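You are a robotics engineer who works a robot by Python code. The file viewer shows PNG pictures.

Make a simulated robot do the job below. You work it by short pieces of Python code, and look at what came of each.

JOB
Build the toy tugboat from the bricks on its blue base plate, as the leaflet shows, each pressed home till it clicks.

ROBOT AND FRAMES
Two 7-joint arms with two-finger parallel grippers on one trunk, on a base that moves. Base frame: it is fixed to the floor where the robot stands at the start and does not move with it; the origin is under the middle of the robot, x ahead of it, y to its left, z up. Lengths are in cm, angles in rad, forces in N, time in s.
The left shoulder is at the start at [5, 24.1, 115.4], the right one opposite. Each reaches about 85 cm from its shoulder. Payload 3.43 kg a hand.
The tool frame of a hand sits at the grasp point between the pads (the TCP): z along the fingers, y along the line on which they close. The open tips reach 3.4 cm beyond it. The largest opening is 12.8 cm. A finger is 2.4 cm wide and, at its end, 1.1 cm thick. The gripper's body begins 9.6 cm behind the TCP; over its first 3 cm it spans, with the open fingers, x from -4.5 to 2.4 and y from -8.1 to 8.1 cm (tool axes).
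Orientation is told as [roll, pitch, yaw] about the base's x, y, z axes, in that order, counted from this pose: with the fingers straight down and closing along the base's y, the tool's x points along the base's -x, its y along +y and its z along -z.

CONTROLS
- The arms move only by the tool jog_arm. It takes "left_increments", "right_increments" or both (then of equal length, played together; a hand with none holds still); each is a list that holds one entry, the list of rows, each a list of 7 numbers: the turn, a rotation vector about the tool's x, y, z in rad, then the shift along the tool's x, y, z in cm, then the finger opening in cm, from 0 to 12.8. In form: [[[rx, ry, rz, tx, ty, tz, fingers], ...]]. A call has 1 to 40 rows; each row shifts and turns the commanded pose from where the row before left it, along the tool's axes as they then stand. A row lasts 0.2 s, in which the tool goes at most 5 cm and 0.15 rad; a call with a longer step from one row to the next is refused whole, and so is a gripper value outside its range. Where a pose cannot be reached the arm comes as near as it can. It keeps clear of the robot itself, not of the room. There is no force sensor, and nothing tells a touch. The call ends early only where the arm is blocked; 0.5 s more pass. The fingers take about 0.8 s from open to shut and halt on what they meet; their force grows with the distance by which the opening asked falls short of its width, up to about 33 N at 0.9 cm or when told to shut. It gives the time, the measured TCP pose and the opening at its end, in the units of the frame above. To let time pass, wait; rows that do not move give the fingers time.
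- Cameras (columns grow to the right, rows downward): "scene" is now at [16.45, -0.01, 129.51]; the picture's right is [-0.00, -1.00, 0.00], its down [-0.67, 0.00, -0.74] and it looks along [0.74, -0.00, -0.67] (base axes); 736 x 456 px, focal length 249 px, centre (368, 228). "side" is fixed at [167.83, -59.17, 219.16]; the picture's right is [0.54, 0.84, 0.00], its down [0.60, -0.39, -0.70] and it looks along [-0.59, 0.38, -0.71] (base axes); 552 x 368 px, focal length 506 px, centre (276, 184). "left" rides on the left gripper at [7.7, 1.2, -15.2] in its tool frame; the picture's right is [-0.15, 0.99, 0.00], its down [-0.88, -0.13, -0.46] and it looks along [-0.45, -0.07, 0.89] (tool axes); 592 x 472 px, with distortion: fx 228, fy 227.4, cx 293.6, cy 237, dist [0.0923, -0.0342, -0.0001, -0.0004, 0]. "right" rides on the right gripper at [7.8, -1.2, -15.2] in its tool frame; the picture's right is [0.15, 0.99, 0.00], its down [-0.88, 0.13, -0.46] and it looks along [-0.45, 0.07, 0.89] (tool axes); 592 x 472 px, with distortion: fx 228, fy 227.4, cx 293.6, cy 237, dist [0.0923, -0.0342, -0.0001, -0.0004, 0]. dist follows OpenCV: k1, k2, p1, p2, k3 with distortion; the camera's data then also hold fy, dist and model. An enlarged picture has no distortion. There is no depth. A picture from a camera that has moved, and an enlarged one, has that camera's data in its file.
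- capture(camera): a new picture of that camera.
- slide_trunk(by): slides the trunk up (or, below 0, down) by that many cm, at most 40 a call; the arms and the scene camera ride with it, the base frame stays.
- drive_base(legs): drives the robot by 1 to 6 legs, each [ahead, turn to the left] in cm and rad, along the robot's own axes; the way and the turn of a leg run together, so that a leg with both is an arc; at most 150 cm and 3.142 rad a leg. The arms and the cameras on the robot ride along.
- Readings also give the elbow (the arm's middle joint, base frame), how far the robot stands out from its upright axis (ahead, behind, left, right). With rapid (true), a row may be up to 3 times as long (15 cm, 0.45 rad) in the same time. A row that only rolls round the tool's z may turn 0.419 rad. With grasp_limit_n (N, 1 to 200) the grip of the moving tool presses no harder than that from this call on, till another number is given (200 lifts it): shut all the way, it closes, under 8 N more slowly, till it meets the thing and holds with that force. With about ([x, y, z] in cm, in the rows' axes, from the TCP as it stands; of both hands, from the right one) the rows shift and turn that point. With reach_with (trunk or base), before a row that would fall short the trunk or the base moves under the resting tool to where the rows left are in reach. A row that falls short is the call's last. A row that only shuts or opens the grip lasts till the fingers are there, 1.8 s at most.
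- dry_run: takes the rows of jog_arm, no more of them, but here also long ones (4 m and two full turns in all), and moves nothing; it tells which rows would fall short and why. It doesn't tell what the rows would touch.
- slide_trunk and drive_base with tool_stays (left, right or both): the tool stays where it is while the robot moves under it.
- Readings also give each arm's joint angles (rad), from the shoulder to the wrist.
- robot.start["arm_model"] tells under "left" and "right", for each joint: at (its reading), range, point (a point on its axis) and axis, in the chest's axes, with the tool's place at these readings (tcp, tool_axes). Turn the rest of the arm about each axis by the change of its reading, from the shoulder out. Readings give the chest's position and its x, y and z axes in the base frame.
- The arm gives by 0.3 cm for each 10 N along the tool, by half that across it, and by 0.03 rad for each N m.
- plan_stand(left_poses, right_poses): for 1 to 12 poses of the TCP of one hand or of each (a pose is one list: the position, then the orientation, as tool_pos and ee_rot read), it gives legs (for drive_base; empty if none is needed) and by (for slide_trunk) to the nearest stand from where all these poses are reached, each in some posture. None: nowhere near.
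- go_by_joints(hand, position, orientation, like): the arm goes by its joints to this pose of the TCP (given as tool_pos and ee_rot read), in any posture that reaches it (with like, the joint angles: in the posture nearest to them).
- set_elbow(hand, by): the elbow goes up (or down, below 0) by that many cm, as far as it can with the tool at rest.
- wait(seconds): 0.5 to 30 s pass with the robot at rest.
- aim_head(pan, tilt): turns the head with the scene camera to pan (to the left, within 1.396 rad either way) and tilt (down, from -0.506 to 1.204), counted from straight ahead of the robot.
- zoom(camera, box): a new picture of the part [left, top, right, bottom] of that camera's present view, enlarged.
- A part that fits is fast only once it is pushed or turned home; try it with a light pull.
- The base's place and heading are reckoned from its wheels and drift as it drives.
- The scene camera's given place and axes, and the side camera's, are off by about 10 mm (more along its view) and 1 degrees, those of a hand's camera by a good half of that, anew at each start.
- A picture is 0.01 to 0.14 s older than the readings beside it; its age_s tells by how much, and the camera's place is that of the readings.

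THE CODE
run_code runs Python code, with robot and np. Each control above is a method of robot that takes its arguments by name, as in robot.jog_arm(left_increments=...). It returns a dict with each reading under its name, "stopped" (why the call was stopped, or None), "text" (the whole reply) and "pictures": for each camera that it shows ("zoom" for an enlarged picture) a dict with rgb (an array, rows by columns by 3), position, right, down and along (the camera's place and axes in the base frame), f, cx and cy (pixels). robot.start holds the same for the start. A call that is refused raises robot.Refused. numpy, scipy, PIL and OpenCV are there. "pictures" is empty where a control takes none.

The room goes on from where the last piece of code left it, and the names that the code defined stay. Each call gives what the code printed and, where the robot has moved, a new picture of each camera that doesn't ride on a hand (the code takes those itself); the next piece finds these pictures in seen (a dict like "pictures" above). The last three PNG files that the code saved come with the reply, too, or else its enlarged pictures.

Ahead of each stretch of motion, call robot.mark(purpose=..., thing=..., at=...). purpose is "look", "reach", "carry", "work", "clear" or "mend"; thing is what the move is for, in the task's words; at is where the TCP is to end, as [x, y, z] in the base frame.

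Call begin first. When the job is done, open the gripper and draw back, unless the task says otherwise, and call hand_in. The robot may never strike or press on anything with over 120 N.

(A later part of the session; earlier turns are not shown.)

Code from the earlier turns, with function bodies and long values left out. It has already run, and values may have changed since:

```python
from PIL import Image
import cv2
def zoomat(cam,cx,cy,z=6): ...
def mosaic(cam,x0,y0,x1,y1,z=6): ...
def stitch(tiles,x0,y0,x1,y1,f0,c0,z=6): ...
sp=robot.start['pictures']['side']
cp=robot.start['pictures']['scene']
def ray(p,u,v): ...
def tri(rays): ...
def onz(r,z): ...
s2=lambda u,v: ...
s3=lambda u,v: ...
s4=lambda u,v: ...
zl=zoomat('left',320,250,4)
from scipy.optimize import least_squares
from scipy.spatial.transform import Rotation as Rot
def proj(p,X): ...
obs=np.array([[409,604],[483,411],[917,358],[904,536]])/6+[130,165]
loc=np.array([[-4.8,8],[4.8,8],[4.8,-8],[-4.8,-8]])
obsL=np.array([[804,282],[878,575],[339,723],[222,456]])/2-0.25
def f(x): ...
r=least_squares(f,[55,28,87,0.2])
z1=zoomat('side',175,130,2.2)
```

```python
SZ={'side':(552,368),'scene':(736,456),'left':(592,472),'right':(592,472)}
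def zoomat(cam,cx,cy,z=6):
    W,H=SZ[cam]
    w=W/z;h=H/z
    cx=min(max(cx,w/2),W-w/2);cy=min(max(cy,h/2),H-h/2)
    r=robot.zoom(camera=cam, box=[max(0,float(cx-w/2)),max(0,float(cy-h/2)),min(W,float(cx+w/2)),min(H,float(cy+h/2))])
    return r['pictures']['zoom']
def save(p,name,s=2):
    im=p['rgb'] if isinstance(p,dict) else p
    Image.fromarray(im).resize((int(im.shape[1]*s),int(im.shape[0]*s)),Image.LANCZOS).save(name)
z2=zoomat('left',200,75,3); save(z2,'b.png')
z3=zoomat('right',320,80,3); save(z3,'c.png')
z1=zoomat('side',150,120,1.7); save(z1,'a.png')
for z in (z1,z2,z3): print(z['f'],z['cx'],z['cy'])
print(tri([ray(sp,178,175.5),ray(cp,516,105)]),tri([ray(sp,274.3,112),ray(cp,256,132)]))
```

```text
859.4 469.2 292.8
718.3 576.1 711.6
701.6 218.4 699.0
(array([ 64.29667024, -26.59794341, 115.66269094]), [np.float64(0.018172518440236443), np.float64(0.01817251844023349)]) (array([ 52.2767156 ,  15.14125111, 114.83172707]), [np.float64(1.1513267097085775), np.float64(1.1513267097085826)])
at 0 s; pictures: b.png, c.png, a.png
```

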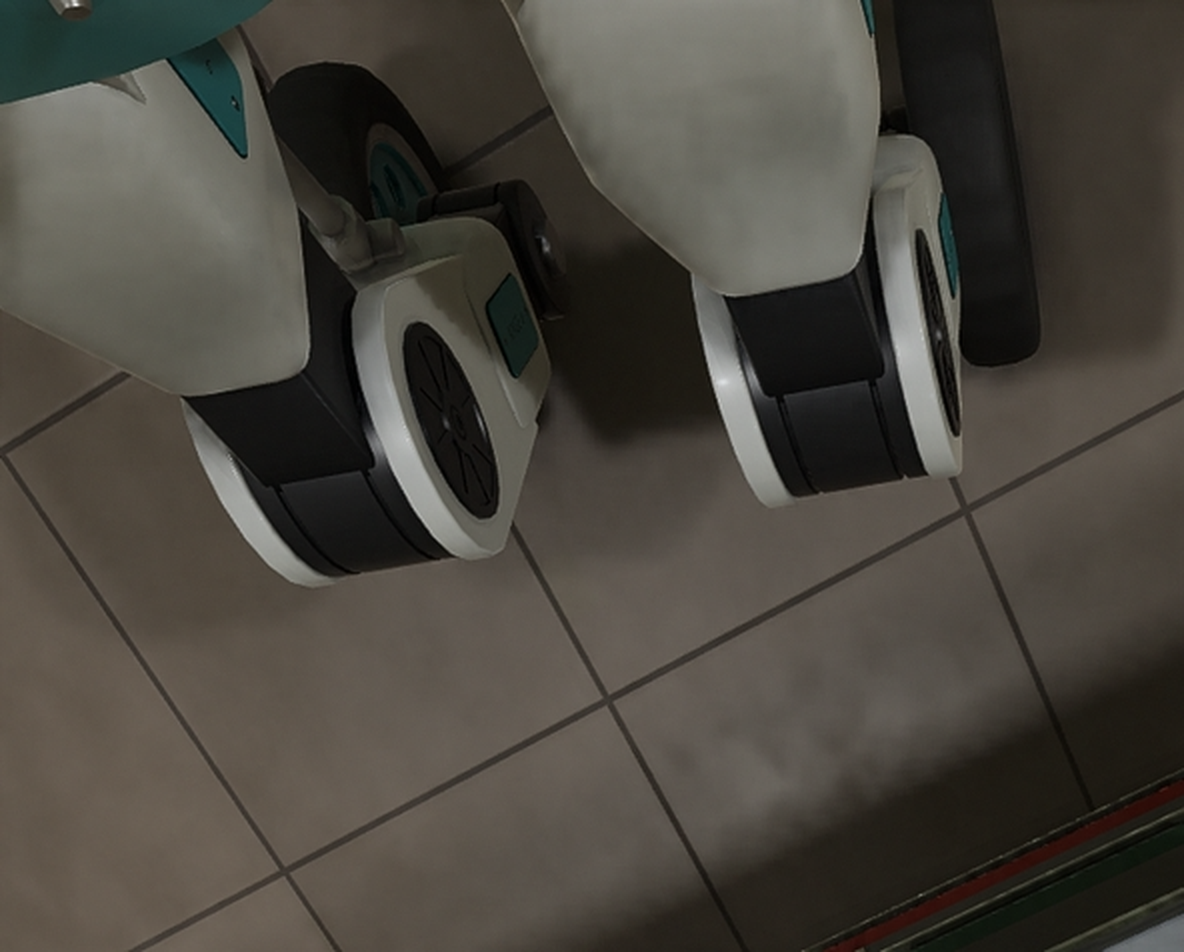

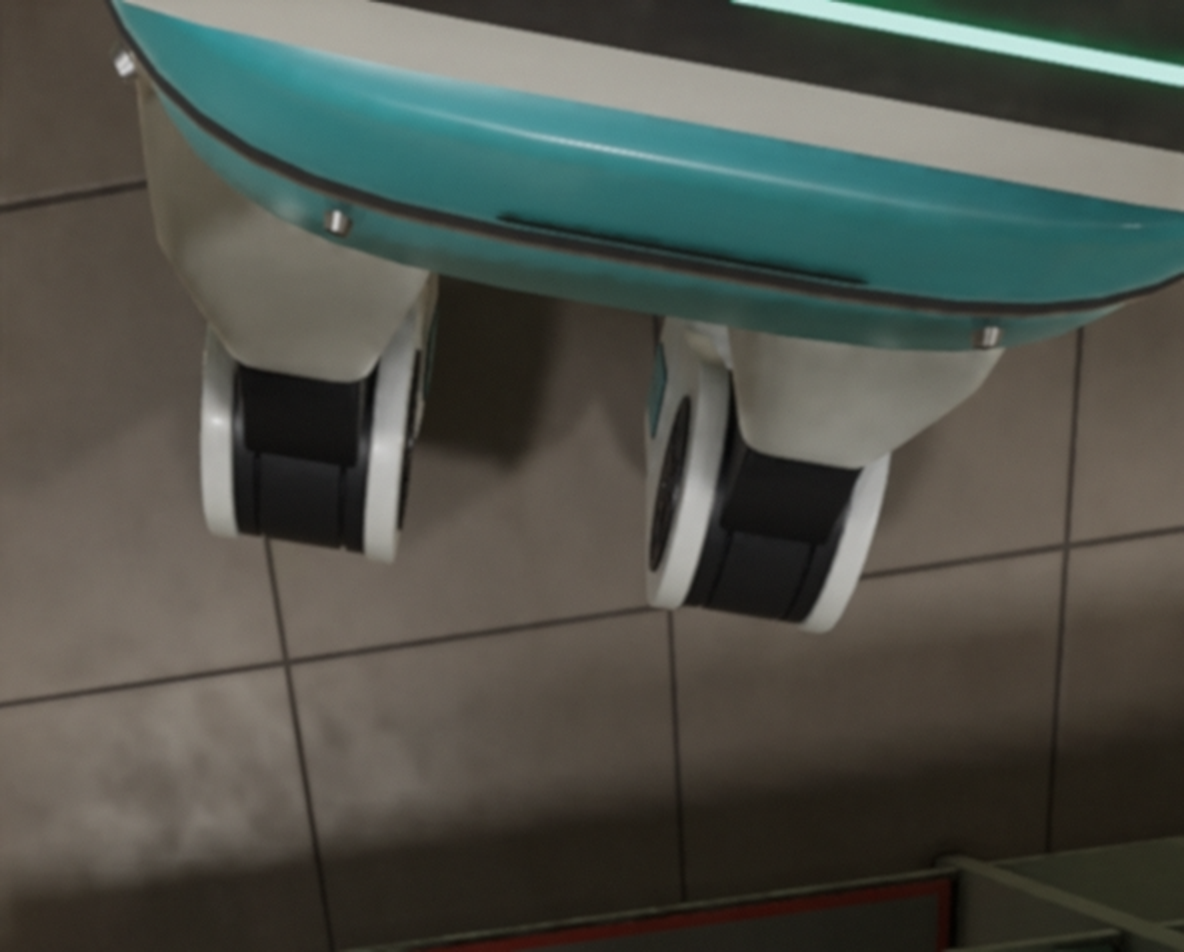

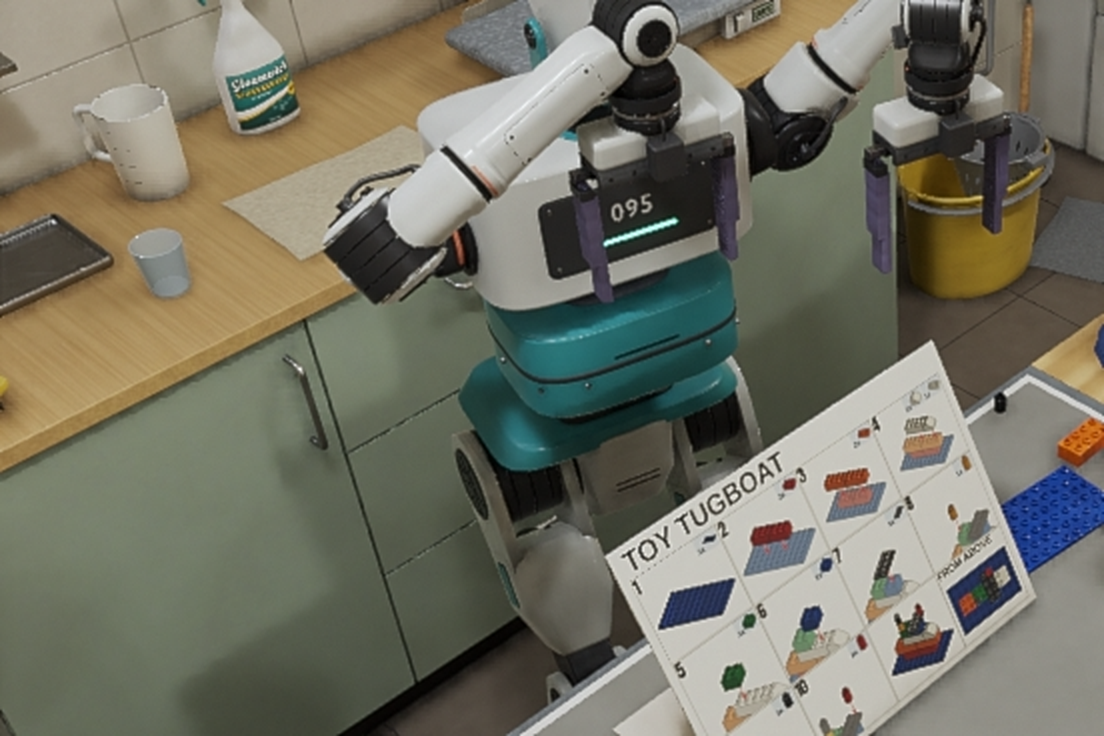

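```python
h=lambda p,u,v: ray(p,u/2-.25,v/2-.25)
print('kneeL outer',tri([h(z2,950,476),h(z3,820,632)]))
print('kneeL inner',tri([h(z2,775,505),h(z3,665,608)]))
print('kneeR inner',tri([h(z2,480,558),h(z3,380,562)]))
print('kneeR outer',tri([h(z2,315,586),h(z3,220,537)]))
for z in (10,15,20): print('wheelL',onz(h(z2,1040,350),z),onz(h(z2,965,360),z),onz(h(z2,995,0),z))
print('counter floor',onz(h(z1,370,730),0),onz(h(z1,520,630),0))
for z in (88,92): print('counter top',onz(h(z1,0,455),z),onz(h(z1,340,285),z))
print('cab floor',onz(h(z3,950,870),0),onz(h(z3,340,948),0))
print('dustpan',onz(ray(robot.capture(camera='right')['pictures']['right'],83,83),0))
# table frame from z=89
for k,uv in dict(matNL=(103,356),matNR=(556,241),tabNL=(79,376),tabNR=(571,249),leafNL=(295,276),leafNR=(482,236),matFL=(184,185)).items():
    print('sc',k,onz(ray(cp,*uv),89).round(1))
am=robot.start['arm_model']['left']
def fk(q,am=am):
    R=np.eye(3);t=np.zeros(3);pts=[]
    for i in range(7):
        a=np.array(am['axis'][i]);a=a/np.linalg.norm(a);p=np.array(am['point'][i])
        pts.append(R@p+t)
        Ri=Rot.from_rotvec(a*(q[i]-am['at'][i])).as_matrix()
        t=t+R@(p-Ri@p);R=R@Ri
    return R@np.array(am['tcp'])+t,R@np.array(am['tool_axes']).T,np.array(pts)
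print(fk(am['at']))
```

```text
kneeL outer (array([16.96506572, 17.79020548, 42.47908507]), [np.float64(0.15594365226946094), np.float64(0.15594365226946366)])
kneeL inner (array([17.04567838,  8.3877532 , 43.06940519]), [np.float64(0.23996575641086473), np.float64(0.2399657564108647)])
kneeR inner (array([17.03727943, -8.3937725 , 41.92754201]), [np.float64(0.32375919534906833), np.float64(0.3237591953490649)])
kneeR outer (array([ 17.10779385, -17.64740908,  42.30195905]), [np.float64(0.39357933164964165), np.float64(0.393579331649637)])
wheelL [ 6.46416442 22.29472913 10.        ] [ 6.26609603 17.0151121  10.        ] [-11.80836041  22.72127094  10.        ]
wheelL [ 7.34173694 22.48178319 15.        ] [ 7.15171358 17.41661039 15.        ] [-10.18860572  22.89099999  15.        ]
wheelL [ 8.21930947 22.66883724 20.        ] [ 8.03733112 17.81810868 20.        ] [-8.56885104 23.06072903 20.        ]
counter floor [-35.3545213  -40.19931638   0.        ] [-43.00112212 -10.45729767   0.        ]
counter top [-16.4827372  -69.56327396  88.        ] [-27.51246581 -25.45710219  88.        ]
counter top [-10.86173271 -69.24630921  92.        ] [-21.55508655 -26.4852479   92.        ]
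cab floor [31.4987487  44.70470709  0.        ] [ 46.57052565 -10.0044567    0.        ]
dustpan [  21.98075801 -111.04309323    0.        ]
sc matNL [31.6 40.8 89. ]
sc matNR [ 56.4 -42.9  89. ]
sc tabNL [28.8 42.2 89. ]
sc tabNR [ 53.9 -44.8  89. ]
sc leafNL [46.7 14.5 89. ]
sc leafNR [ 58.  -26.6  89. ]
sc matFL [79.8 54.6 89. ]
(array([35.68, 25.88,  2.47]), array([[-1.0e+00, -1.7e-03,  9.0e-04],
       [-1.7e-03,  1.0e+00, -2.0e-04],
       [-9.0e-04, -2.0e-04, -1.0e+00]]), array([[ 5.  , 17.68,  0.  ],
       [ 5.  , 24.12,  0.  ],
       [ 6.82, 30.64,  6.37],
       [12.71, 44.85, 21.81],
       [20.6 , 39.52, 24.17],
       [35.65, 25.89, 26.07],
       [35.66, 25.89, 20.57]]))
at 0 s; pictures: none, as the robot has not moved
```

```python
ZT=89.05
# refine side camera against points seen by the scene camera
cor=[((275+227/6,115+202/6),(130+409/6,165+604/6),0.64),((275+335/6,115+274/6),(130+483/6,165+411/6),0.64),
((275+319/6,115+187/6),(130+304/6,165+492/6),2.3),((275+116/6,115+75/6),(130+140/6,165+946/6),2.3),
((275+541/6,115+466/6),(130+701/6,165+63/6),2.3),((275+277/6,115+122/6),(130+132/6,165+653/6),2.3),((275+525/6,115+326/6),(130+457/6,165+201/6),2.3),
((133,242),(556,241),0),((180.3,226.5),(482,236),0),((150+121/6,225+146/6),(501,204.5),2.3)]
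cor[4]=((275+542/6,115+482/6),(130+718/6,165+69/6),2.3)
X=np.array([onz(ray(cp,*b),ZT+hh) for a,b,hh in cor]);U=np.array([a for a,b,hh in cor])
def adj(p,x):
    R=Rot.from_rotvec(x[:3]).as_matrix();q=dict(p)
    for k in ('right','down','along'): q[k]=R@p[k]
    q['position']=p['position']+x[3:6];return q
r=least_squares(lambda x:np.r_[(proj(adj(sp,x),X)-U).ravel()/1.5,x[:3]/0.017,x[3:]/1.5],np.zeros(6));print(r.x,r.fun.round(1))
spc=adj(sp,r.x)
s2=lambda u,v: ray(spc,275+u/6,115+v/6)
s3=lambda u,v: ray(spc,150+u/6,225+v/6)
TH=0.281;O=np.array([28.8,42.2]);ED=np.array([np.cos(TH),np.sin(TH)]);ES=np.array([-np.sin(TH),np.cos(TH)])
ds=lambda p:np.array([(p[:2]-O)@ED,(p[:2]-O)@ES])
# (first stud pair, last stud pair) along the long axis
raw=dict(redA=(s2,[(325,341),(351,345)],[(319,376),(345,380)],2.3),redB=(s2,[(604,351),(630,353)],[(602,386),(629,389)],2.3),
orB=(s2,[(525,326),(545,341)],[(474,362),(493,377)],2.3),orA=(s2,[(277,122),(297,133)],[(234,158),(253,170)],2.3),
red22=(s2,[(541,466),(562,481)],[(526,482),(548,497)],2.3),green=(s3,[(113,129),(141,135)],[(100,152),(129,159)],2.3),
white=(s3,[(547,420),(580,411)],[(572,502),(605,493)],2.3),blkpl=(s3,[(777,91),(804,100)],[(741,156),(768,165)],1.0),
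blue=(s3,[(884,186),(905,203)],[(861,202),(882,219)],2.3),or23=(s3,[(804,254),(828,272)],[(760,292),(783,310)],2.3))
MAP={}
for k,(fn,a,b,hh) in raw.items():
    A=np.mean([onz(fn(*u),ZT+hh) for u in a],0);B=np.mean([onz(fn(*u),ZT+hh) for u in b],0)
    c=(A+B)/2;d=B-A;yaw=np.arctan2(d[1],d[0]);MAP[k]=np.array([c[0],c[1],yaw]);print(k,c.round(1),'yaw',round(yaw,2),'len',np.linalg.norm(d).round(2),ds(c).round(1))
for k,rr in dict(yel=s2(422,558),rr=s2(319,187),blk=s2(116,75),sl1=s3(429,259),sl2=s3(460,251)).items():
    c=onz(rr,ZT+2.3);MAP[k]=np.array([c[0],c[1],0]);print(k,c.round(1),ds(c).round(1))
for k,uv in dict(BR=(219.8,257),BL=(304.7,187.7),back=(180.3,226.5),FR=(241,337),FL=(411,180)).items():
    c=onz(ray(spc,*uv),ZT);print(k,c.round(1),ds(c).round(1))
for a,b in [((178,175.5),(516,105)),((274.3,112),(256,132))]:
    c,e=tri([ray(spc,*a),ray(cp,*b)]);print(c,ds(c),e)
print(ds(np.array([55,27.5])))
d=robot.dry_run(left_increments=[[[0,0,0,-20,0,20,6]]]);print(d)
```

```text
[ 0.01817521  0.00475095  0.01145441  0.41748785 -0.25647021  0.75908975] [-0.  -0.3  0.1 -0.2  0.1 -0.   0.2 -0.1 -0.  -0.1  0.1 -0.1 -0.2  0.1
 -0.5  0.7 -0.  -0.1  0.2 -0.   1.1  0.3  0.7  0.3 -0.2  0.5]
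redA [66.1 30.3 91.4] yaw -0.75 len 3.17 [ 32.5 -21.8]
redB [75.7 44.6 91.4] yaw -0.73 len 3.18 [ 45.7 -10.7]
orB [71.  40.  91.4] yaw -1.39 len 4.83 [ 39.9 -13.8]
orA [47.1 38.6 91.4] yaw -1.24 len 4.91 [16.6 -8.6]
red22 [80.8 34.7 91.4] yaw -1.22 len 1.67 [ 47.9 -21.6]
green [ 66.9 -33.8  91.4] yaw -0.83 len 1.63 [ 15.5 -83.6]
white [ 96.1 -22.7  91.4] yaw -0.26 len 4.8 [ 46.7 -81. ]
blkpl [83.2 -3.1 90. ] yaw -0.97 len 4.87 [ 39.7 -58.6]
blue [91.2 -1.4 91.4] yaw -1.43 len 1.62 [ 47.9 -59.2]
or23 [93.  -8.1 91.4] yaw -1.33 len 3.3 [ 47.7 -66.1]
yel [81.9 24.8 91.4] [ 46.2 -31.5]
rr [52.3 39.1 91.4] [21.8 -9.5]
blk [35.8 34.2 91.4] [ 4.5 -9.6]
sl1 [ 82.  -23.3  91.4] [ 32.9 -77.7]
sl2 [ 82.4 -21.7  91.4] [ 33.8 -76.3]
BR [ 76.3 -21.1  89. ] [ 28.1 -74. ]
BL [64.6 19.8 89. ] [ 28.2 -31.5]
back [ 58.  -26.6  89. ] [  9.  -74.2]
FR [104.2 -29.   89. ] [ 52.7 -89.3]
FL [81.9 55.9 89. ] [54.8 -1.6]
[ 62.52539765 -25.68716368 116.17769269] [ 13.57640533 -74.57714568] [np.float64(0.08270253435218235), np.float64(0.08270253435218068)]
[ 50.60558302  15.20858116 116.09095637] [ 13.46517    -31.97982706] [np.float64(0.13946031627924504), np.float64(0.13946031627926472)]
[ 21.09584586 -21.38913947]
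{'stopped': None, 'text': 'every row is in reach', 'every row is in reach': '', 'pictures': {}}
at 0 s; pictures: scene, side
```

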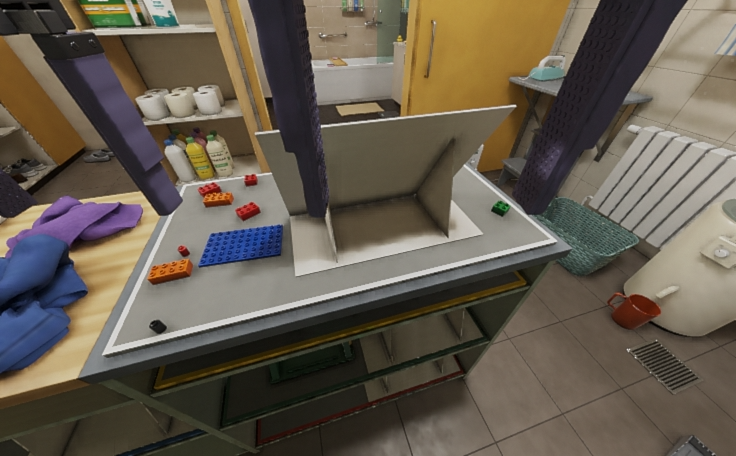

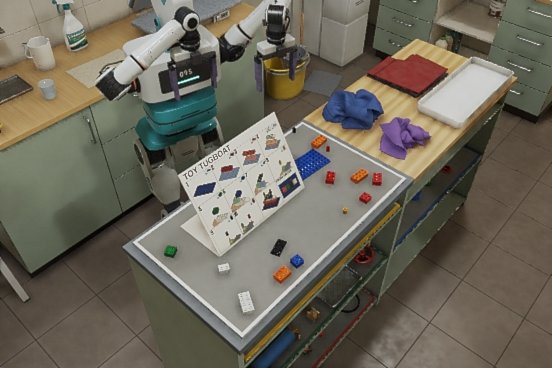

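```python
ft0=[zoomat('left',205,240,6),zoomat('left',397,215,6)]
save(ft0[0],'a.png');save(ft0[1],'b.png')
for z in ft0: print(z['f'],z['cx'],z['cy'])
R0=np.diag([-1.,1.,-1.])
def RofE(e): return Rot.from_euler('xyz',e).as_matrix()@R0
st=robot.start
Rt=RofE(st['left_ee_rot']);pt=np.array(st['left_tool_pos'])
z=ft0[0]
print(Rt.T@(z['position']-pt),Rt.T@z['right'],Rt.T@z['down'],Rt.T@z['along'])
for z,sg in zip(ft0,(-1,1)):
    P=np.array([[x,sg*y,3.4] for x in (-1.2,1.2) for y in (6.4,7.5)])
    print(proj(z,P@Rt.T+pt)*2)
```

```text
1385.3 821.7 219.9
1391.3 -318.9 370.7
[  7.63361235   1.17764941 -15.21764122] [-0.14569075  0.98935481 -0.00125431] [-0.88012732 -0.13007974 -0.4565201 ] [-0.45184525 -0.06545277  0.88975229]
[[823.06253332 474.15857686]
 [683.12285878 492.80825976]
 [729.9959587  182.93884086]
 [582.81808444 203.64398149]]
[[247.35686669 548.14359391]
 [400.86191892 527.68606064]
 [246.67373937 229.94240614]
 [408.910753   207.11872969]]
at 0 s; pictures: a.png, b.png
```

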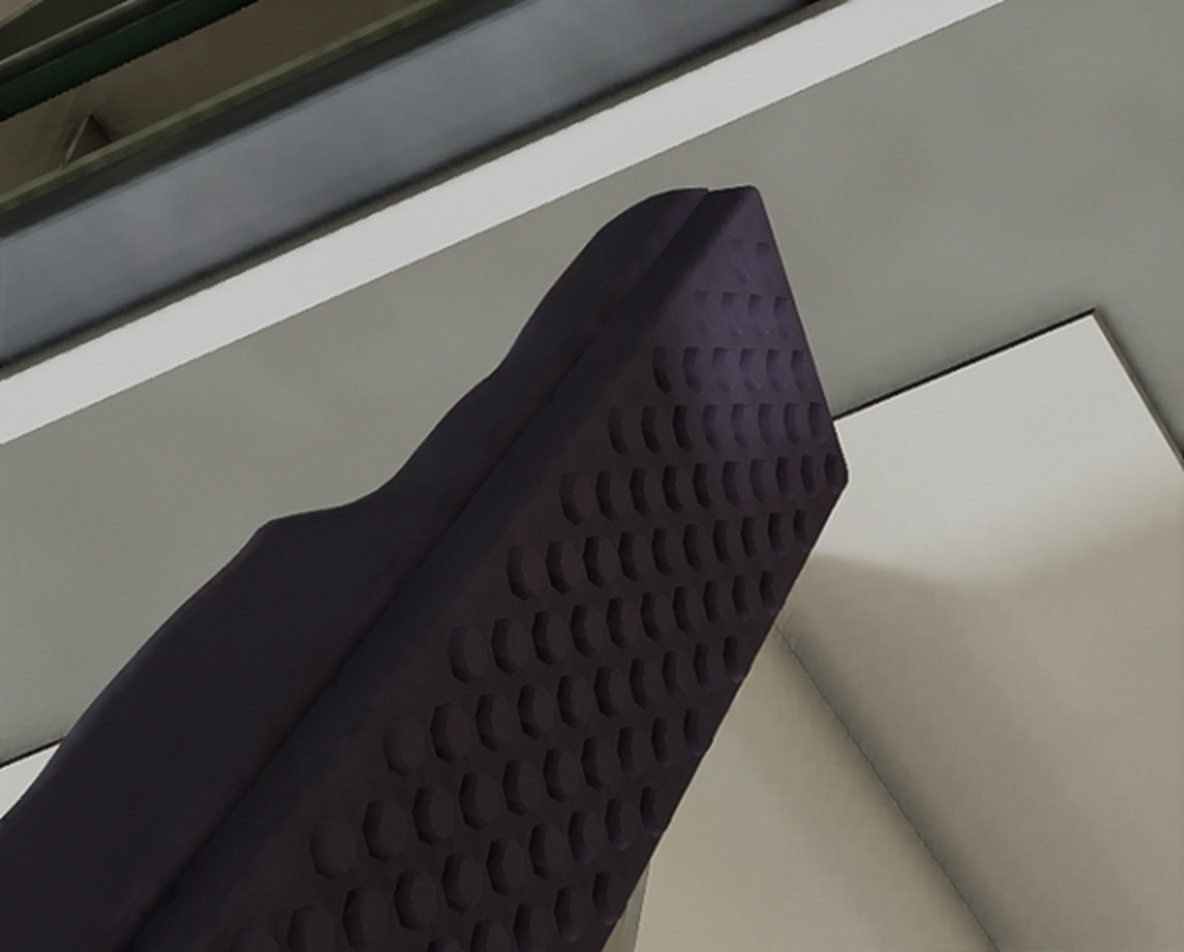

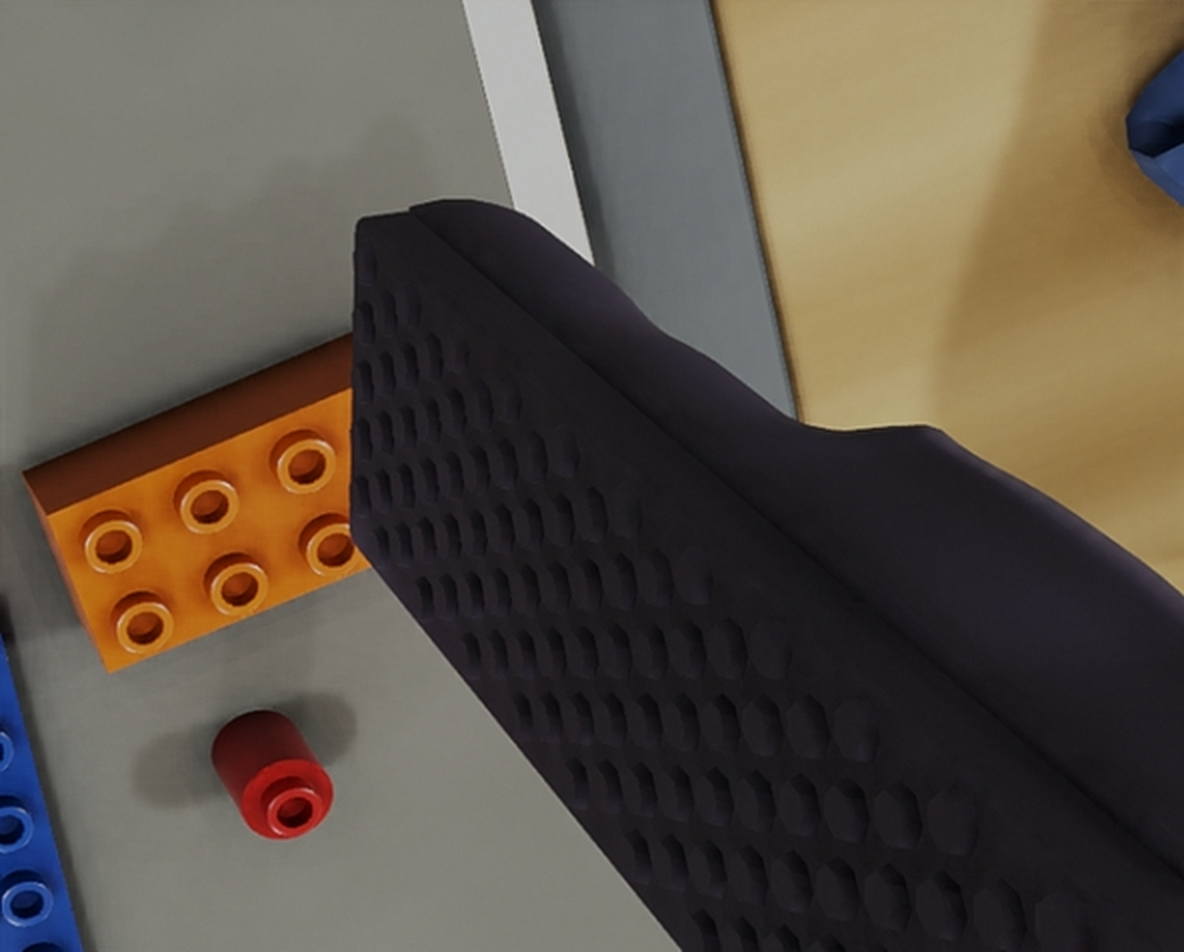

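```python
import pickle,time
Rm=np.c_[Rt.T@z['right'],Rt.T@z['down'],Rt.T@z['along']];u_,_,v_=np.linalg.svd(Rm);Rm=u_@v_;tm=Rt.T@(z['position']-pt)
def Ryaw(y): return Rot.from_euler('z',y).as_matrix()@R0
def yawof(R): return np.arctan2(-R[1,0],-R[0,0])
ST=dict(last=st,p=pt.copy(),R=Ryaw(0.0),g=12.8)
def show(r):
    print('t',r['time_s'],'pos',r['left_tool_pos'],'rot',r['left_ee_rot'],'g',r['left_grip_width'],'elb',r['left_elbow'],'q',r['left_joint angles'],'chest',r['chest position'],'base',r['robot x, y, heading'],'stop',r['stopped'])
def mkrows(P,Rs,G):
    rows=[];p,R=ST['p'],ST['R']
    for p2,R2,g in zip(P,Rs,G):
        rows.append([*map(float,Rot.from_matrix(R.T@R2).as_rotvec()),*map(float,R.T@(p2-p)),float(g)]);p,R=p2,R2
    return rows
def plan(wps,v=4.0,w=0.14,rad=4.0,acc=2.5):
    """wps: list of (pos, R or yaw, grip). Rounded polyline, eased at both ends."""
    Ps=[ST['p']]+[np.array(a[0],float) for a in wps]
    Rs=[ST['R']]+[Ryaw(a[1]) if np.isscalar(a[1]) else a[1] for a in wps]
    Gs=[a[2] for a in wps]
    y=[yawof(Rs[0])]
    for a,R in zip(wps,Rs[1:]):
        yy=yawof(R); tgt=a[1] if np.isscalar(a[1]) else y[-1]
        if np.isscalar(a[1]) and len(y)==1: y[0]+=2*np.pi*round((ST.get('yaw',y[0])-y[0])/(2*np.pi))
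        y.append(yy+2*np.pi*round((tgt-yy)/(2*np.pi)))
    tl=[Rot.from_matrix(Ryaw(a).T@R).as_rotvec() for a,R in zip(y,Rs)]
    Q=np.array([[*p,a,*t] for p,a,t in zip(Ps,y,tl)])
    cost=lambda d:max(np.linalg.norm(d[:3])/v,np.linalg.norm(d[3:])/w,1e-6)
    pts=[Q[0]];seg=[0]
    for i in range(1,len(Q)):
        if i<len(Q)-1:
            a=Q[i]-Q[i-1];b=Q[i+1]-Q[i]
            fa=min(.5,rad/v/cost(a));fb=min(.5,rad/v/cost(b))
            A=Q[i]-a*fa;B=Q[i]+b*fb
            for t in np.linspace(0,1,11): pts.append((1-t)**2*A+2*t*(1-t)*Q[i]+t*t*B);seg.append(i-1 if t<=.5 else i)
        else: pts.append(Q[i]);seg.append(i-1)
    pts=np.array(pts);s=np.r_[0,np.cumsum([cost(d) for d in np.diff(pts,axis=0)])];L=s[-1]
    n=int(np.ceil(L+acc)) if L>acc else max(1,int(np.ceil(2*np.sqrt(L*acc))))
    vel=np.minimum(np.minimum(np.arange(n)+.5,n-np.arange(n)-.5)/acc,1);c=np.cumsum(vel)/vel.sum()*L
    q=np.array([np.interp(c,s,pts[:,k]) for k in range(7)]).T
    G=[Gs[seg[min(np.searchsorted(s,ci),len(seg)-1)]] for ci in c]
    return q[:,:3],[Ryaw(a[3])@Rot.from_rotvec(a[4:]).as_matrix() for a in q],G,y[-1]
def go(wps,dry=False,kw={},**k):
    P,Rs,G,yy=plan(wps,**k);rows=mkrows(P,Rs,G)
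    assert len(rows)<=40,len(rows)
    d=robot.dry_run(left_increments=[rows])
    if dry or 'every row is in reach' not in d['text']:
        print('DRY',len(rows),d['text']);return None
    r=robot.jog_arm(left_increments=[rows],**kw)
    ST.update(p=P[-1].copy(),R=Rs[-1],g=G[-1],last=r,yaw=yy);show(r)
    print('   err',(np.array(r['left_tool_pos'])-ST['p']).round(2),'rows',len(rows))
    return r
VIEWS={}
def camT(p):
    R=np.c_[p['right'],p['down'],p['along']];u_,_,v_=np.linalg.svd(R);return u_@v_,np.array(p['position'])
def look(X,z=6,cam='left'):
    """enlarged picture centred on the world point X"""
    p=robot.capture(camera=cam)['pictures'][cam]
    R,c=camT(p);d=R.T@(np.array(X)-c);x,y=d[:2]/d[2]
    if 'dist' in p:
        r2=x*x+y*y;k=1+p['dist'][0]*r2+p['dist'][1]*r2*r2;x*=k;y*=k
    return zoomat(cam,p['cx']+p['f']*x,p['cy']+p['f']*y,z)
VIEWS['start']=dict(plate=look([55,27.5,90],5),ft=ft0,g=12.79,st=st)
robot.mark(purpose='reach',thing='first red 2x3 brick',at=[56,31,106])
r=go([([56,31,106],-0.6,5.5)])
```

```text
t 2.2 pos [55.99, 31.18, 105.96] rot [-0.007, 0.001, -0.603] g 5.5 elb [27.42, 40.26, 129.43] q [-0.953, 2.543, 0.888, 1.148, 2.152, -1.532, -0.241] chest [-0.12, 0.02, 115.36] base [0.26, 0.23, 0.004] stop None
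   err [-0.01  0.18 -0.04] rows 9
at 2 s; pictures: scene, side, 042_zoom.png
```

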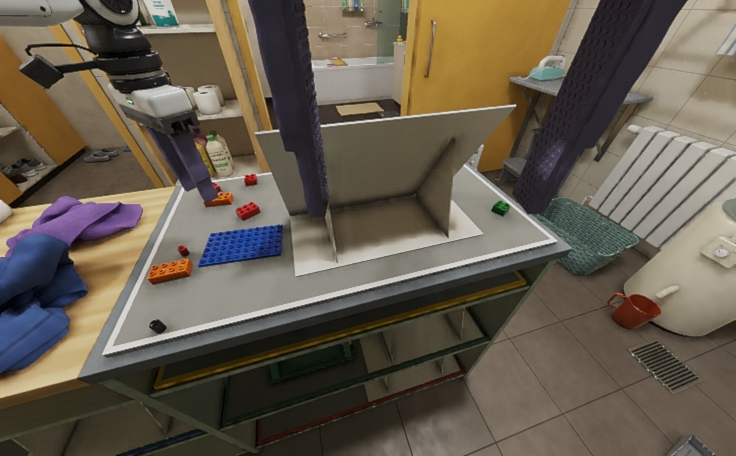

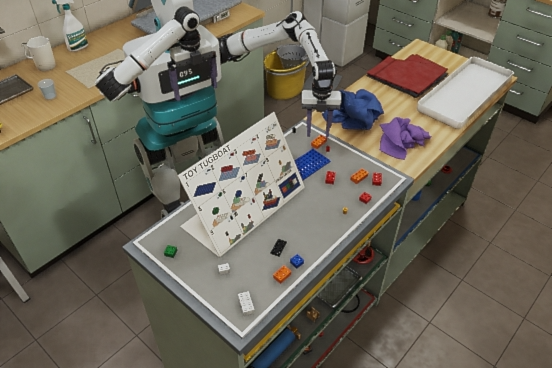

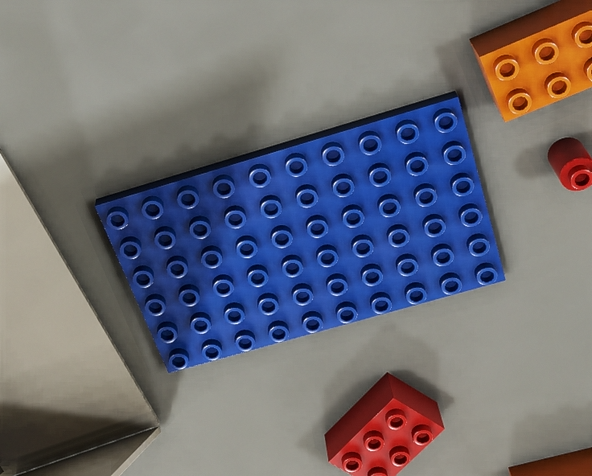

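```python
r=ST['last'];Rt1=RofE(r['left_ee_rot']);pt1=np.array(r['left_tool_pos'])
v=dict(plate=look([55,27.5,90],3),ft=[look(pt1+Rt1@[0,s*2.75,3.0],6) for s in (-1,1)],g=r['left_grip_width'],st=r)
VIEWS['h1']=v
save(v['plate'],'a.png');save(v['ft'][0],'b.png');save(v['ft'][1],'c.png')
for z in v['ft']: print(z['f'],z['cx'],z['cy'])
Rc,pc=camT(z);print(Rot.from_matrix(Rm.T@Rt1.T@Rc).as_rotvec(),Rt1.T@(pc-pt1)-tm)
```

```text
1379.9 481.8 310.8
1379.9 105.9 362.5
[ 0.00034084 -0.00045723  0.00030722] [ 0.03059196 -0.06731837  0.01715316]
at 2 s; pictures: a.png, b.png, c.png
```

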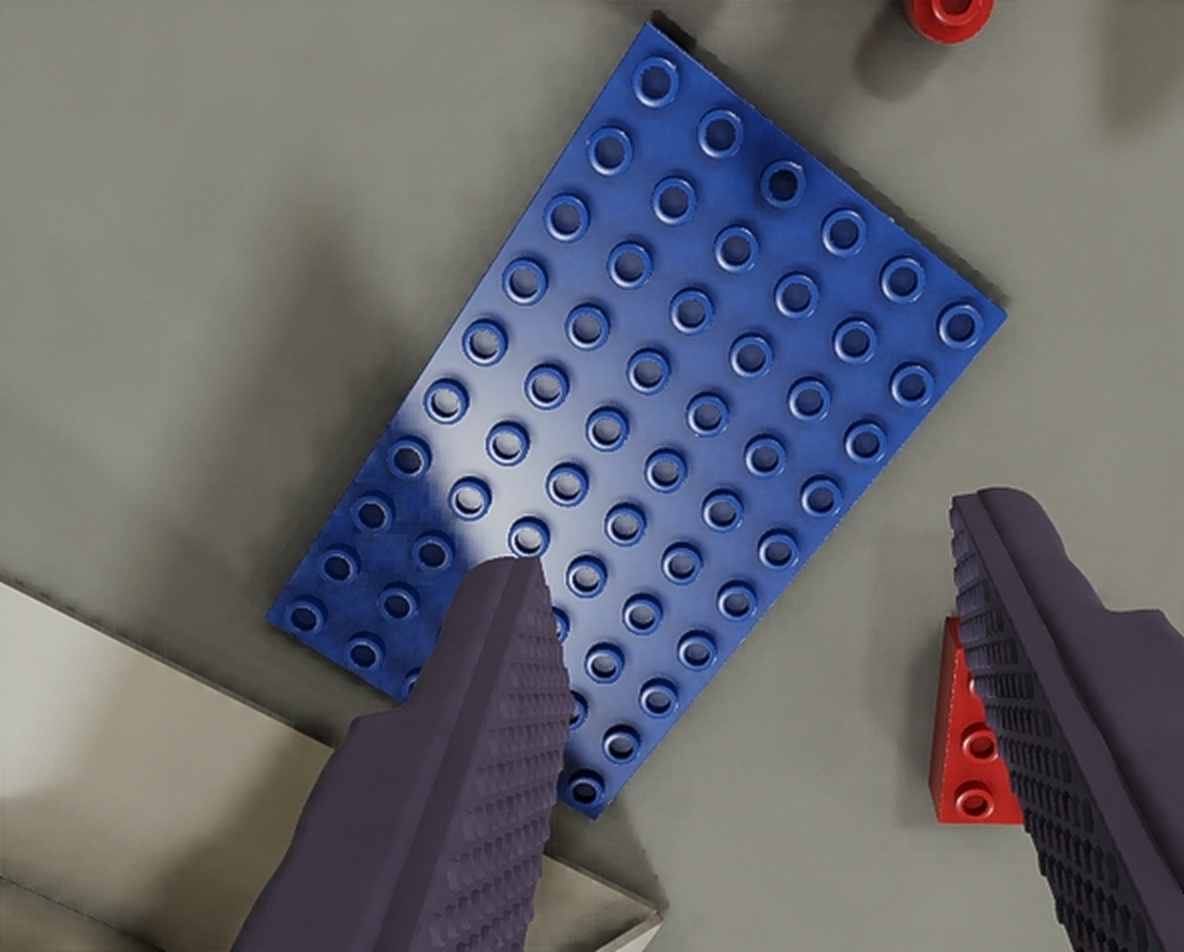

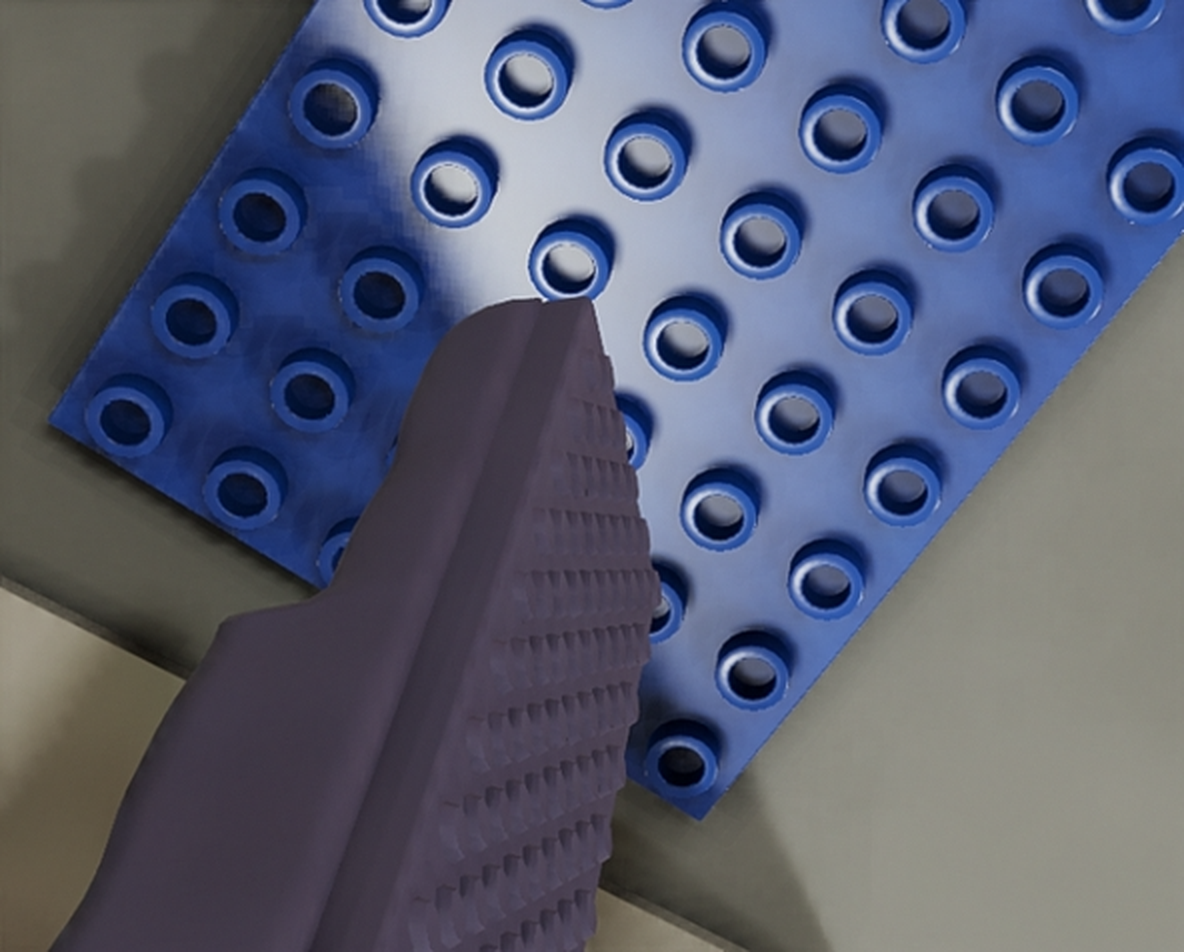

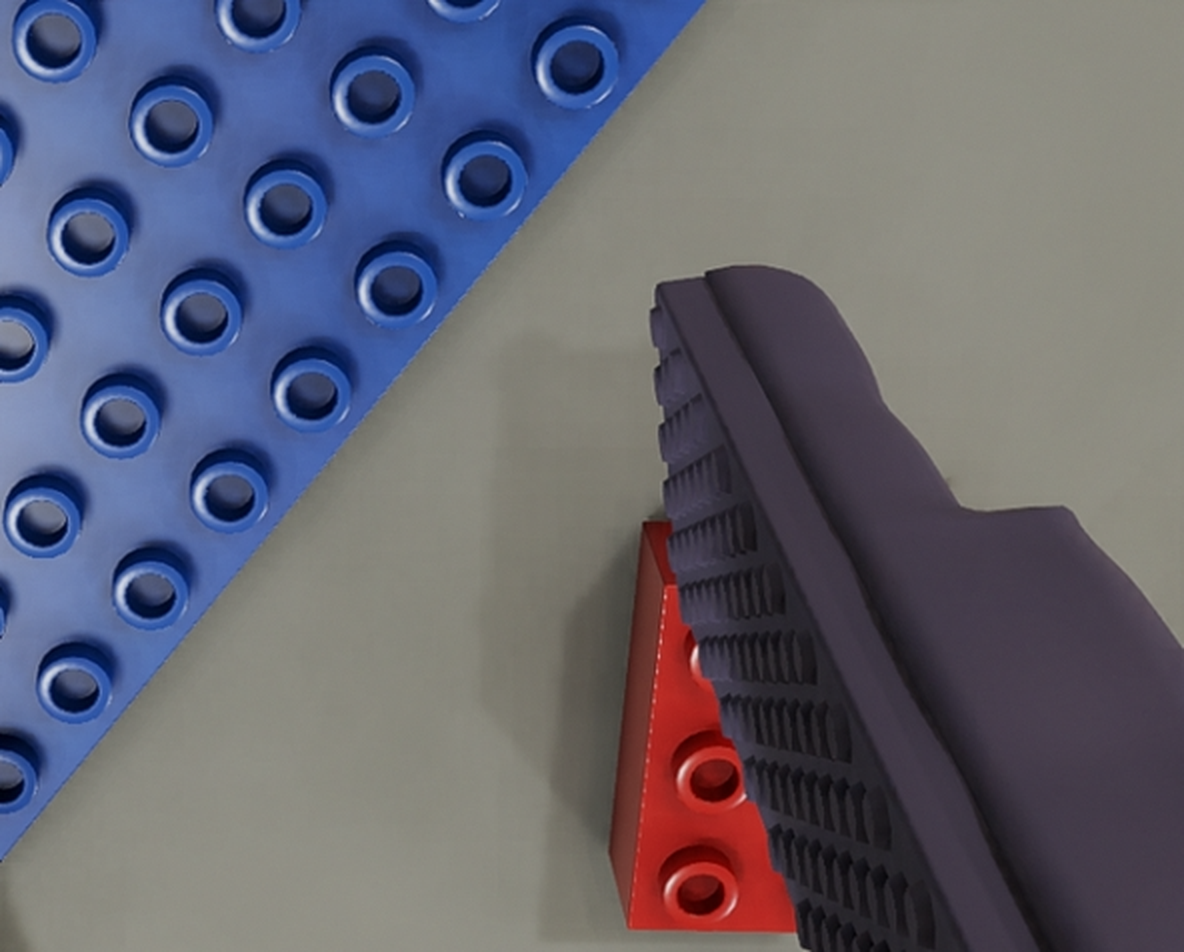

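```python
from scipy.ndimage import map_coordinates, gaussian_filter
PIT=1.6;BH=1.92;PH=0.64
GEO=dict(ro=0.48,ri=0.30,hs=0.40,gap=0.01)
def model(nx,ny,studs=None,box=True,h=BH,ns=20,skip=(),bottom=False,rnd=False):
    """origin: centre of the top face, z up. returns points, tangents, face normals(for visibility)"""
    P=[];T=[];N=[]
    if studs is None: studs=[(i,j) for i in range(nx) for j in range(ny) if (i,j) not in skip]
    a=np.arange(ns)*2*np.pi/ns;c,s=np.cos(a),np.sin(a);zz=np.zeros(ns)
    for i,j in studs:
        o=np.array([(i-(nx-1)/2)*PIT,(j-(ny-1)/2)*PIT,GEO['hs']])
        for r in (GEO['ro'],GEO['ri']):
            P.append(o+np.c_[r*c,r*s,zz]);T.append(np.c_[-s,c,zz]);N.append(np.tile([0,0,1.],(ns,1)))
    if rnd:
        a=np.arange(40)*2*np.pi/40;c,s=np.cos(a),np.sin(a);zz=np.zeros(40);r=0.79
        P.append(np.c_[r*c,r*s,zz]);T.append(np.c_[-s,c,zz]);N.append(np.tile([0,0,1.],(40,1)))
    elif box:
        X,Y=nx*PIT/2-GEO['gap'],ny*PIT/2-GEO['gap']
        C=np.array([[X,Y],[-X,Y],[-X,-Y],[X,-Y],[X,Y]])
        for A,B in zip(C[:-1],C[1:]):
            L=np.linalg.norm(B-A);n=int(L/0.15);t=(np.arange(n)+.5)/n;d=(B-A)/L;nn=[d[1],-d[0],0]
            xy=A+np.outer(t,B-A)
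            P.append(np.c_[xy,np.zeros(n)]);T.append(np.tile([*d,0],(n,1)));N.append(np.tile([0,0,1.],(n,1)))
            if bottom:
                P.append(np.c_[xy,np.full(n,-h)]);T.append(np.tile([*d,0],(n,1)));N.append(np.tile(nn,(n,1)))
    return np.vstack(P),np.vstack(T),np.vstack(N)
def pc_(v,X):
    d=(X-v['c'])@v['R'];return np.c_[v['cx']+v['f']*d[:,0]/d[:,2],v['cy']+v['f']*d[:,1]/d[:,2]]
CAL=dict(Rk=Rm.copy(),tk=tm.copy())
def toolof(p):
    Rc,c=camT(p);Rt=Rc@Rm.T;return Rt,c-Rt@tm
def view(p,frame='world',g=None):
    Rt,pt=toolof(p) if frame=='world' else (np.eye(3),np.zeros(3))
    if 'lin' not in p: p['lin']=np.sqrt(p['rgb'].astype(float)+4)*16
    return dict(R=Rt@CAL['Rk'],c=pt+Rt@CAL['tk'],f=p['f'],cx=p['cx']+PXO,cy=p['cy']+PXO,im=p['lin'],rgb=p['rgb'],Rt=Rt,pt=pt,occ=[])
PXO=-0.5
def addbox(v,R,t,lo,hi): v['occ'].append((R,t,np.array(lo,float),np.array(hi,float)))
def addfingers(v,g):
    for s in (-1,1):
        y=sorted([s*(g/2-0.02),s*(g/2+1.35)]);addbox(v,v['Rt'],v['pt'],[-1.35,y[0],-10],[1.35,y[1],3.5])
        y=sorted([s*(g/2+0.1),s*(g/2+2.0)]);addbox(v,v['Rt'],v['pt'],[-1.4,y[0],-10],[1.4,y[1],0.3])
    addbox(v,v['Rt'],v['pt'],[-4.5,-8.1,-13],[2.5,8.1,-9.4])
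def hidden(v,X):
    m=np.zeros(len(X),bool)
    for R,t,lo,hi in v['occ']:
        o=(v['c']-t)@R;d=(X-v['c'])@R;d=np.where(abs(d)<1e-9,1e-9,d)
        a=(lo-o)/d;b=(hi-o)/d;t0=np.minimum(a,b).max(1);t1=np.maximum(a,b).min(1)
        m|=(t0<t1)&(t0<1-1e-3)&(t1>0)
    return m
def edges(v,X,T,N,rng,sig):
    u=pc_(v,X);t=pc_(v,X+T*0.01)-u;t/=np.linalg.norm(t,axis=1)[:,None];n=np.c_[-t[:,1],t[:,0]]
    H,W=v['im'].shape[:2]
    ok=(u[:,0]>rng+2)&(u[:,0]<W-rng-3)&(u[:,1]>rng+2)&(u[:,1]<H-rng-3)&(((v['c']-X)*N).sum(1)>0)&~hidden(v,X)
    key=('b',sig)
    if key not in v: v[key]=gaussian_filter(v['im'],(sig,sig,0))
    s=np.arange(-rng-1,rng+1.01,0.25);Q=u[ok,None,:]+n[ok,None,:]*s[None,:,None]
    I=np.stack([map_coordinates(v[key][...,k],[Q[...,1],Q[...,0]],order=1,mode='nearest') for k in range(3)],-1)
    G=np.linalg.norm(I[:,8:]-I[:,:-8],axis=-1) if False else np.linalg.norm(I[:,4:]-I[:,:-4],axis=-1);s=s[2:-2]
    pk=np.zeros_like(G,bool);pk[:,1:-1]=(G[:,1:-1]>=G[:,:-2])&(G[:,1:-1]>G[:,2:])
    sc=np.sqrt(G)*pk*np.exp(-.5*(s/(0.7*rng))**2);k=sc.argmax(1);g=G[np.arange(len(k)),k]
    w=np.clip(g/10,0,1)*(sc.max(1)>0)*(g>1.5)
    idx=np.where(ok)[0]
    return idx,u[ok]+n[ok]*s[k][:,None],n[ok],w
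def upd(R,t,x,free):
    d=np.zeros(6);d[list(free)]=x;return R@Rot.from_rotvec(d[3:]).as_matrix(),t+R@d[:3]
def score(vs,M,R,t,sig=1.5):
    tot=0
    for v in vs:
        X=M[0]@R.T+t;u=pc_(v,X);tt=pc_(v,X+M[1]@R.T*0.01)-u;tt/=np.linalg.norm(tt,axis=1)[:,None];n=np.c_[-tt[:,1],tt[:,0]]
        key=('b',sig)
        if key not in v: v[key]=gaussian_filter(v['im'],(sig,sig,0))
        H,W=v['im'].shape[:2];a=np.clip(np.round(u+n*1.5).astype(int),0,[W-1,H-1]);b=np.clip(np.round(u-n*1.5).astype(int),0,[W-1,H-1])
        tot+=np.sqrt(np.linalg.norm(v[key][a[:,1],a[:,0]]-v[key][b[:,1],b[:,0]],axis=1)).sum()
    return tot
def coarse(vs,M,R,t,rx=0.7,ry=None,st=0.07,yaws=(0,),zs=(0,)):
    ry=rx if ry is None else ry
    ok=np.zeros(len(M[0]),bool)
    for v in vs: ok|=~hidden(v,M[0]@R.T+t)
    idx=np.where(ok)[0];idx=idx[::max(1,len(idx)//400)];m=[a[idx] for a in M];best=(-1,)
    for a in yaws:
      for dz in zs:
        for x in np.arange(-rx,rx+1e-6,st):
            for y in np.arange(-ry,ry+1e-6,st):
                R2,t2=upd(R,t,[x,y,dz,a],(0,1,2,5));s=score(vs,m,R2,t2)
                if s>best[0]: best=(s,R2,t2)
    return best[1],best[2]
def fit(vs,M,R,t,free=(0,1,2,5),rngs=(5,4,3,3,2,2,2),prior=None):
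    for rng in rngs:
        E=[edges(v,M[0]@R.T+t,M[1]@R.T,M[2]@R.T,rng,1.0 if rng>2 else 0.7) for v in vs]
        def f(x):
            R2,t2=upd(R,t,x,free)
            return np.concatenate([((pc_(v,M[0][i]@R2.T+t2)-q)*n).sum(1)*w for v,(i,q,n,w) in zip(vs,E)])
        r=least_squares(f,np.zeros(len(free)),loss='cauchy',f_scale=0.7);R,t=upd(R,t,r.x,free)
    w=np.concatenate([e[3] for e in E]);res=abs(r.fun[w>0.3]/w[w>0.3])
    return R,t,dict(n=len(res),med=round(float(np.median(res)),2),E=E)
def overlay(v,items,name=None,s=2):
    im=np.array(Image.fromarray(v['rgb']).resize((v['rgb'].shape[1]*s,v['rgb'].shape[0]*s),Image.LANCZOS))
    for k,(M,R,t) in enumerate(items):
        X=M[0]@R.T+t;ok=~hidden(v,X)&(((v['c']-X)*(M[2]@R.T)).sum(1)>0)
        for u in pc_(v,X[ok]):
            if abs(u).max()<3000: cv2.circle(im,(int(((u[0]+.5)*s-.5)*8),int(((u[1]+.5)*s-.5)*8)),9,[(0,255,0),(255,0,255),(0,255,255)][k%3],-1,cv2.LINE_AA,3)
    if name: Image.fromarray(im).save(name)
    return im
def Rz(a): return Rot.from_euler('z',a).as_matrix()
def pnp(v,loc,px,R,t,free=(0,1,2,3,4,5)):
    def f(x):
        R2,t2=upd(R,t,x,free);return (pc_(v,np.array(loc,float)@R2.T+t2)-np.array(px)).ravel()
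    r=least_squares(f,np.zeros(len(free)));return upd(R,t,r.x,free)
MP=model(10,6,ns=12)
# plate frame: x toward the bow (robot's left), y toward the near edge
cornersL=[[8,4.8,0],[8,-4.8,0],[-8,-4.8,0],[-8,4.8,0]]
v0=view(VIEWS['start']['plate']);addfingers(v0,12.8)
v1=view(VIEWS['h1']['plate']);addfingers(v1,5.5)
Rp,tp=Rz(0.19+np.pi/2),np.array([55,27.5,89.7])
Ra,ta=pnp(v0,cornersL,[[459,97],[505,280],[168,372],[96,204]],Rp,tp)
Rb,tb=pnp(v1,cornersL,np.array([[648,22],[1007,315],[596,820],[266,618]])/2,Rp,tp)
Ra,ta,ia=fit([v0],MP,Ra,ta,free=range(6),rngs=(3,3,2,2,2));Rb,tb,ib=fit([v1],MP,Rb,tb,free=range(6),rngs=(3,3,2,2,2))
for R,t,i in ((Ra,ta,ia),(Rb,tb,ib)): print(t,Rot.from_matrix(R).as_euler('xyz'),i['n'],i['med'])
overlay(v0,[(MP,Ra,ta)],'a.png');overlay(v1,[(MP,Rb,tb)],'b.png')
v2=view(VIEWS['h1']['ft'][0]);addfingers(v2,5.5);overlay(v2,[(model(10,6),Rb,tb)],'c.png');
```

```text
[55.175029   27.74782638 90.20261608] [1.07954097e-02 1.69378608e-03 1.75395633e+00] 1777 0.25
[55.52464629 28.02554727 90.31783097] [ 1.10372506e-02 -4.48703909e-04  1.75269894e+00] 1521 0.26
at 2 s; pictures: a.png, b.png, c.png
```

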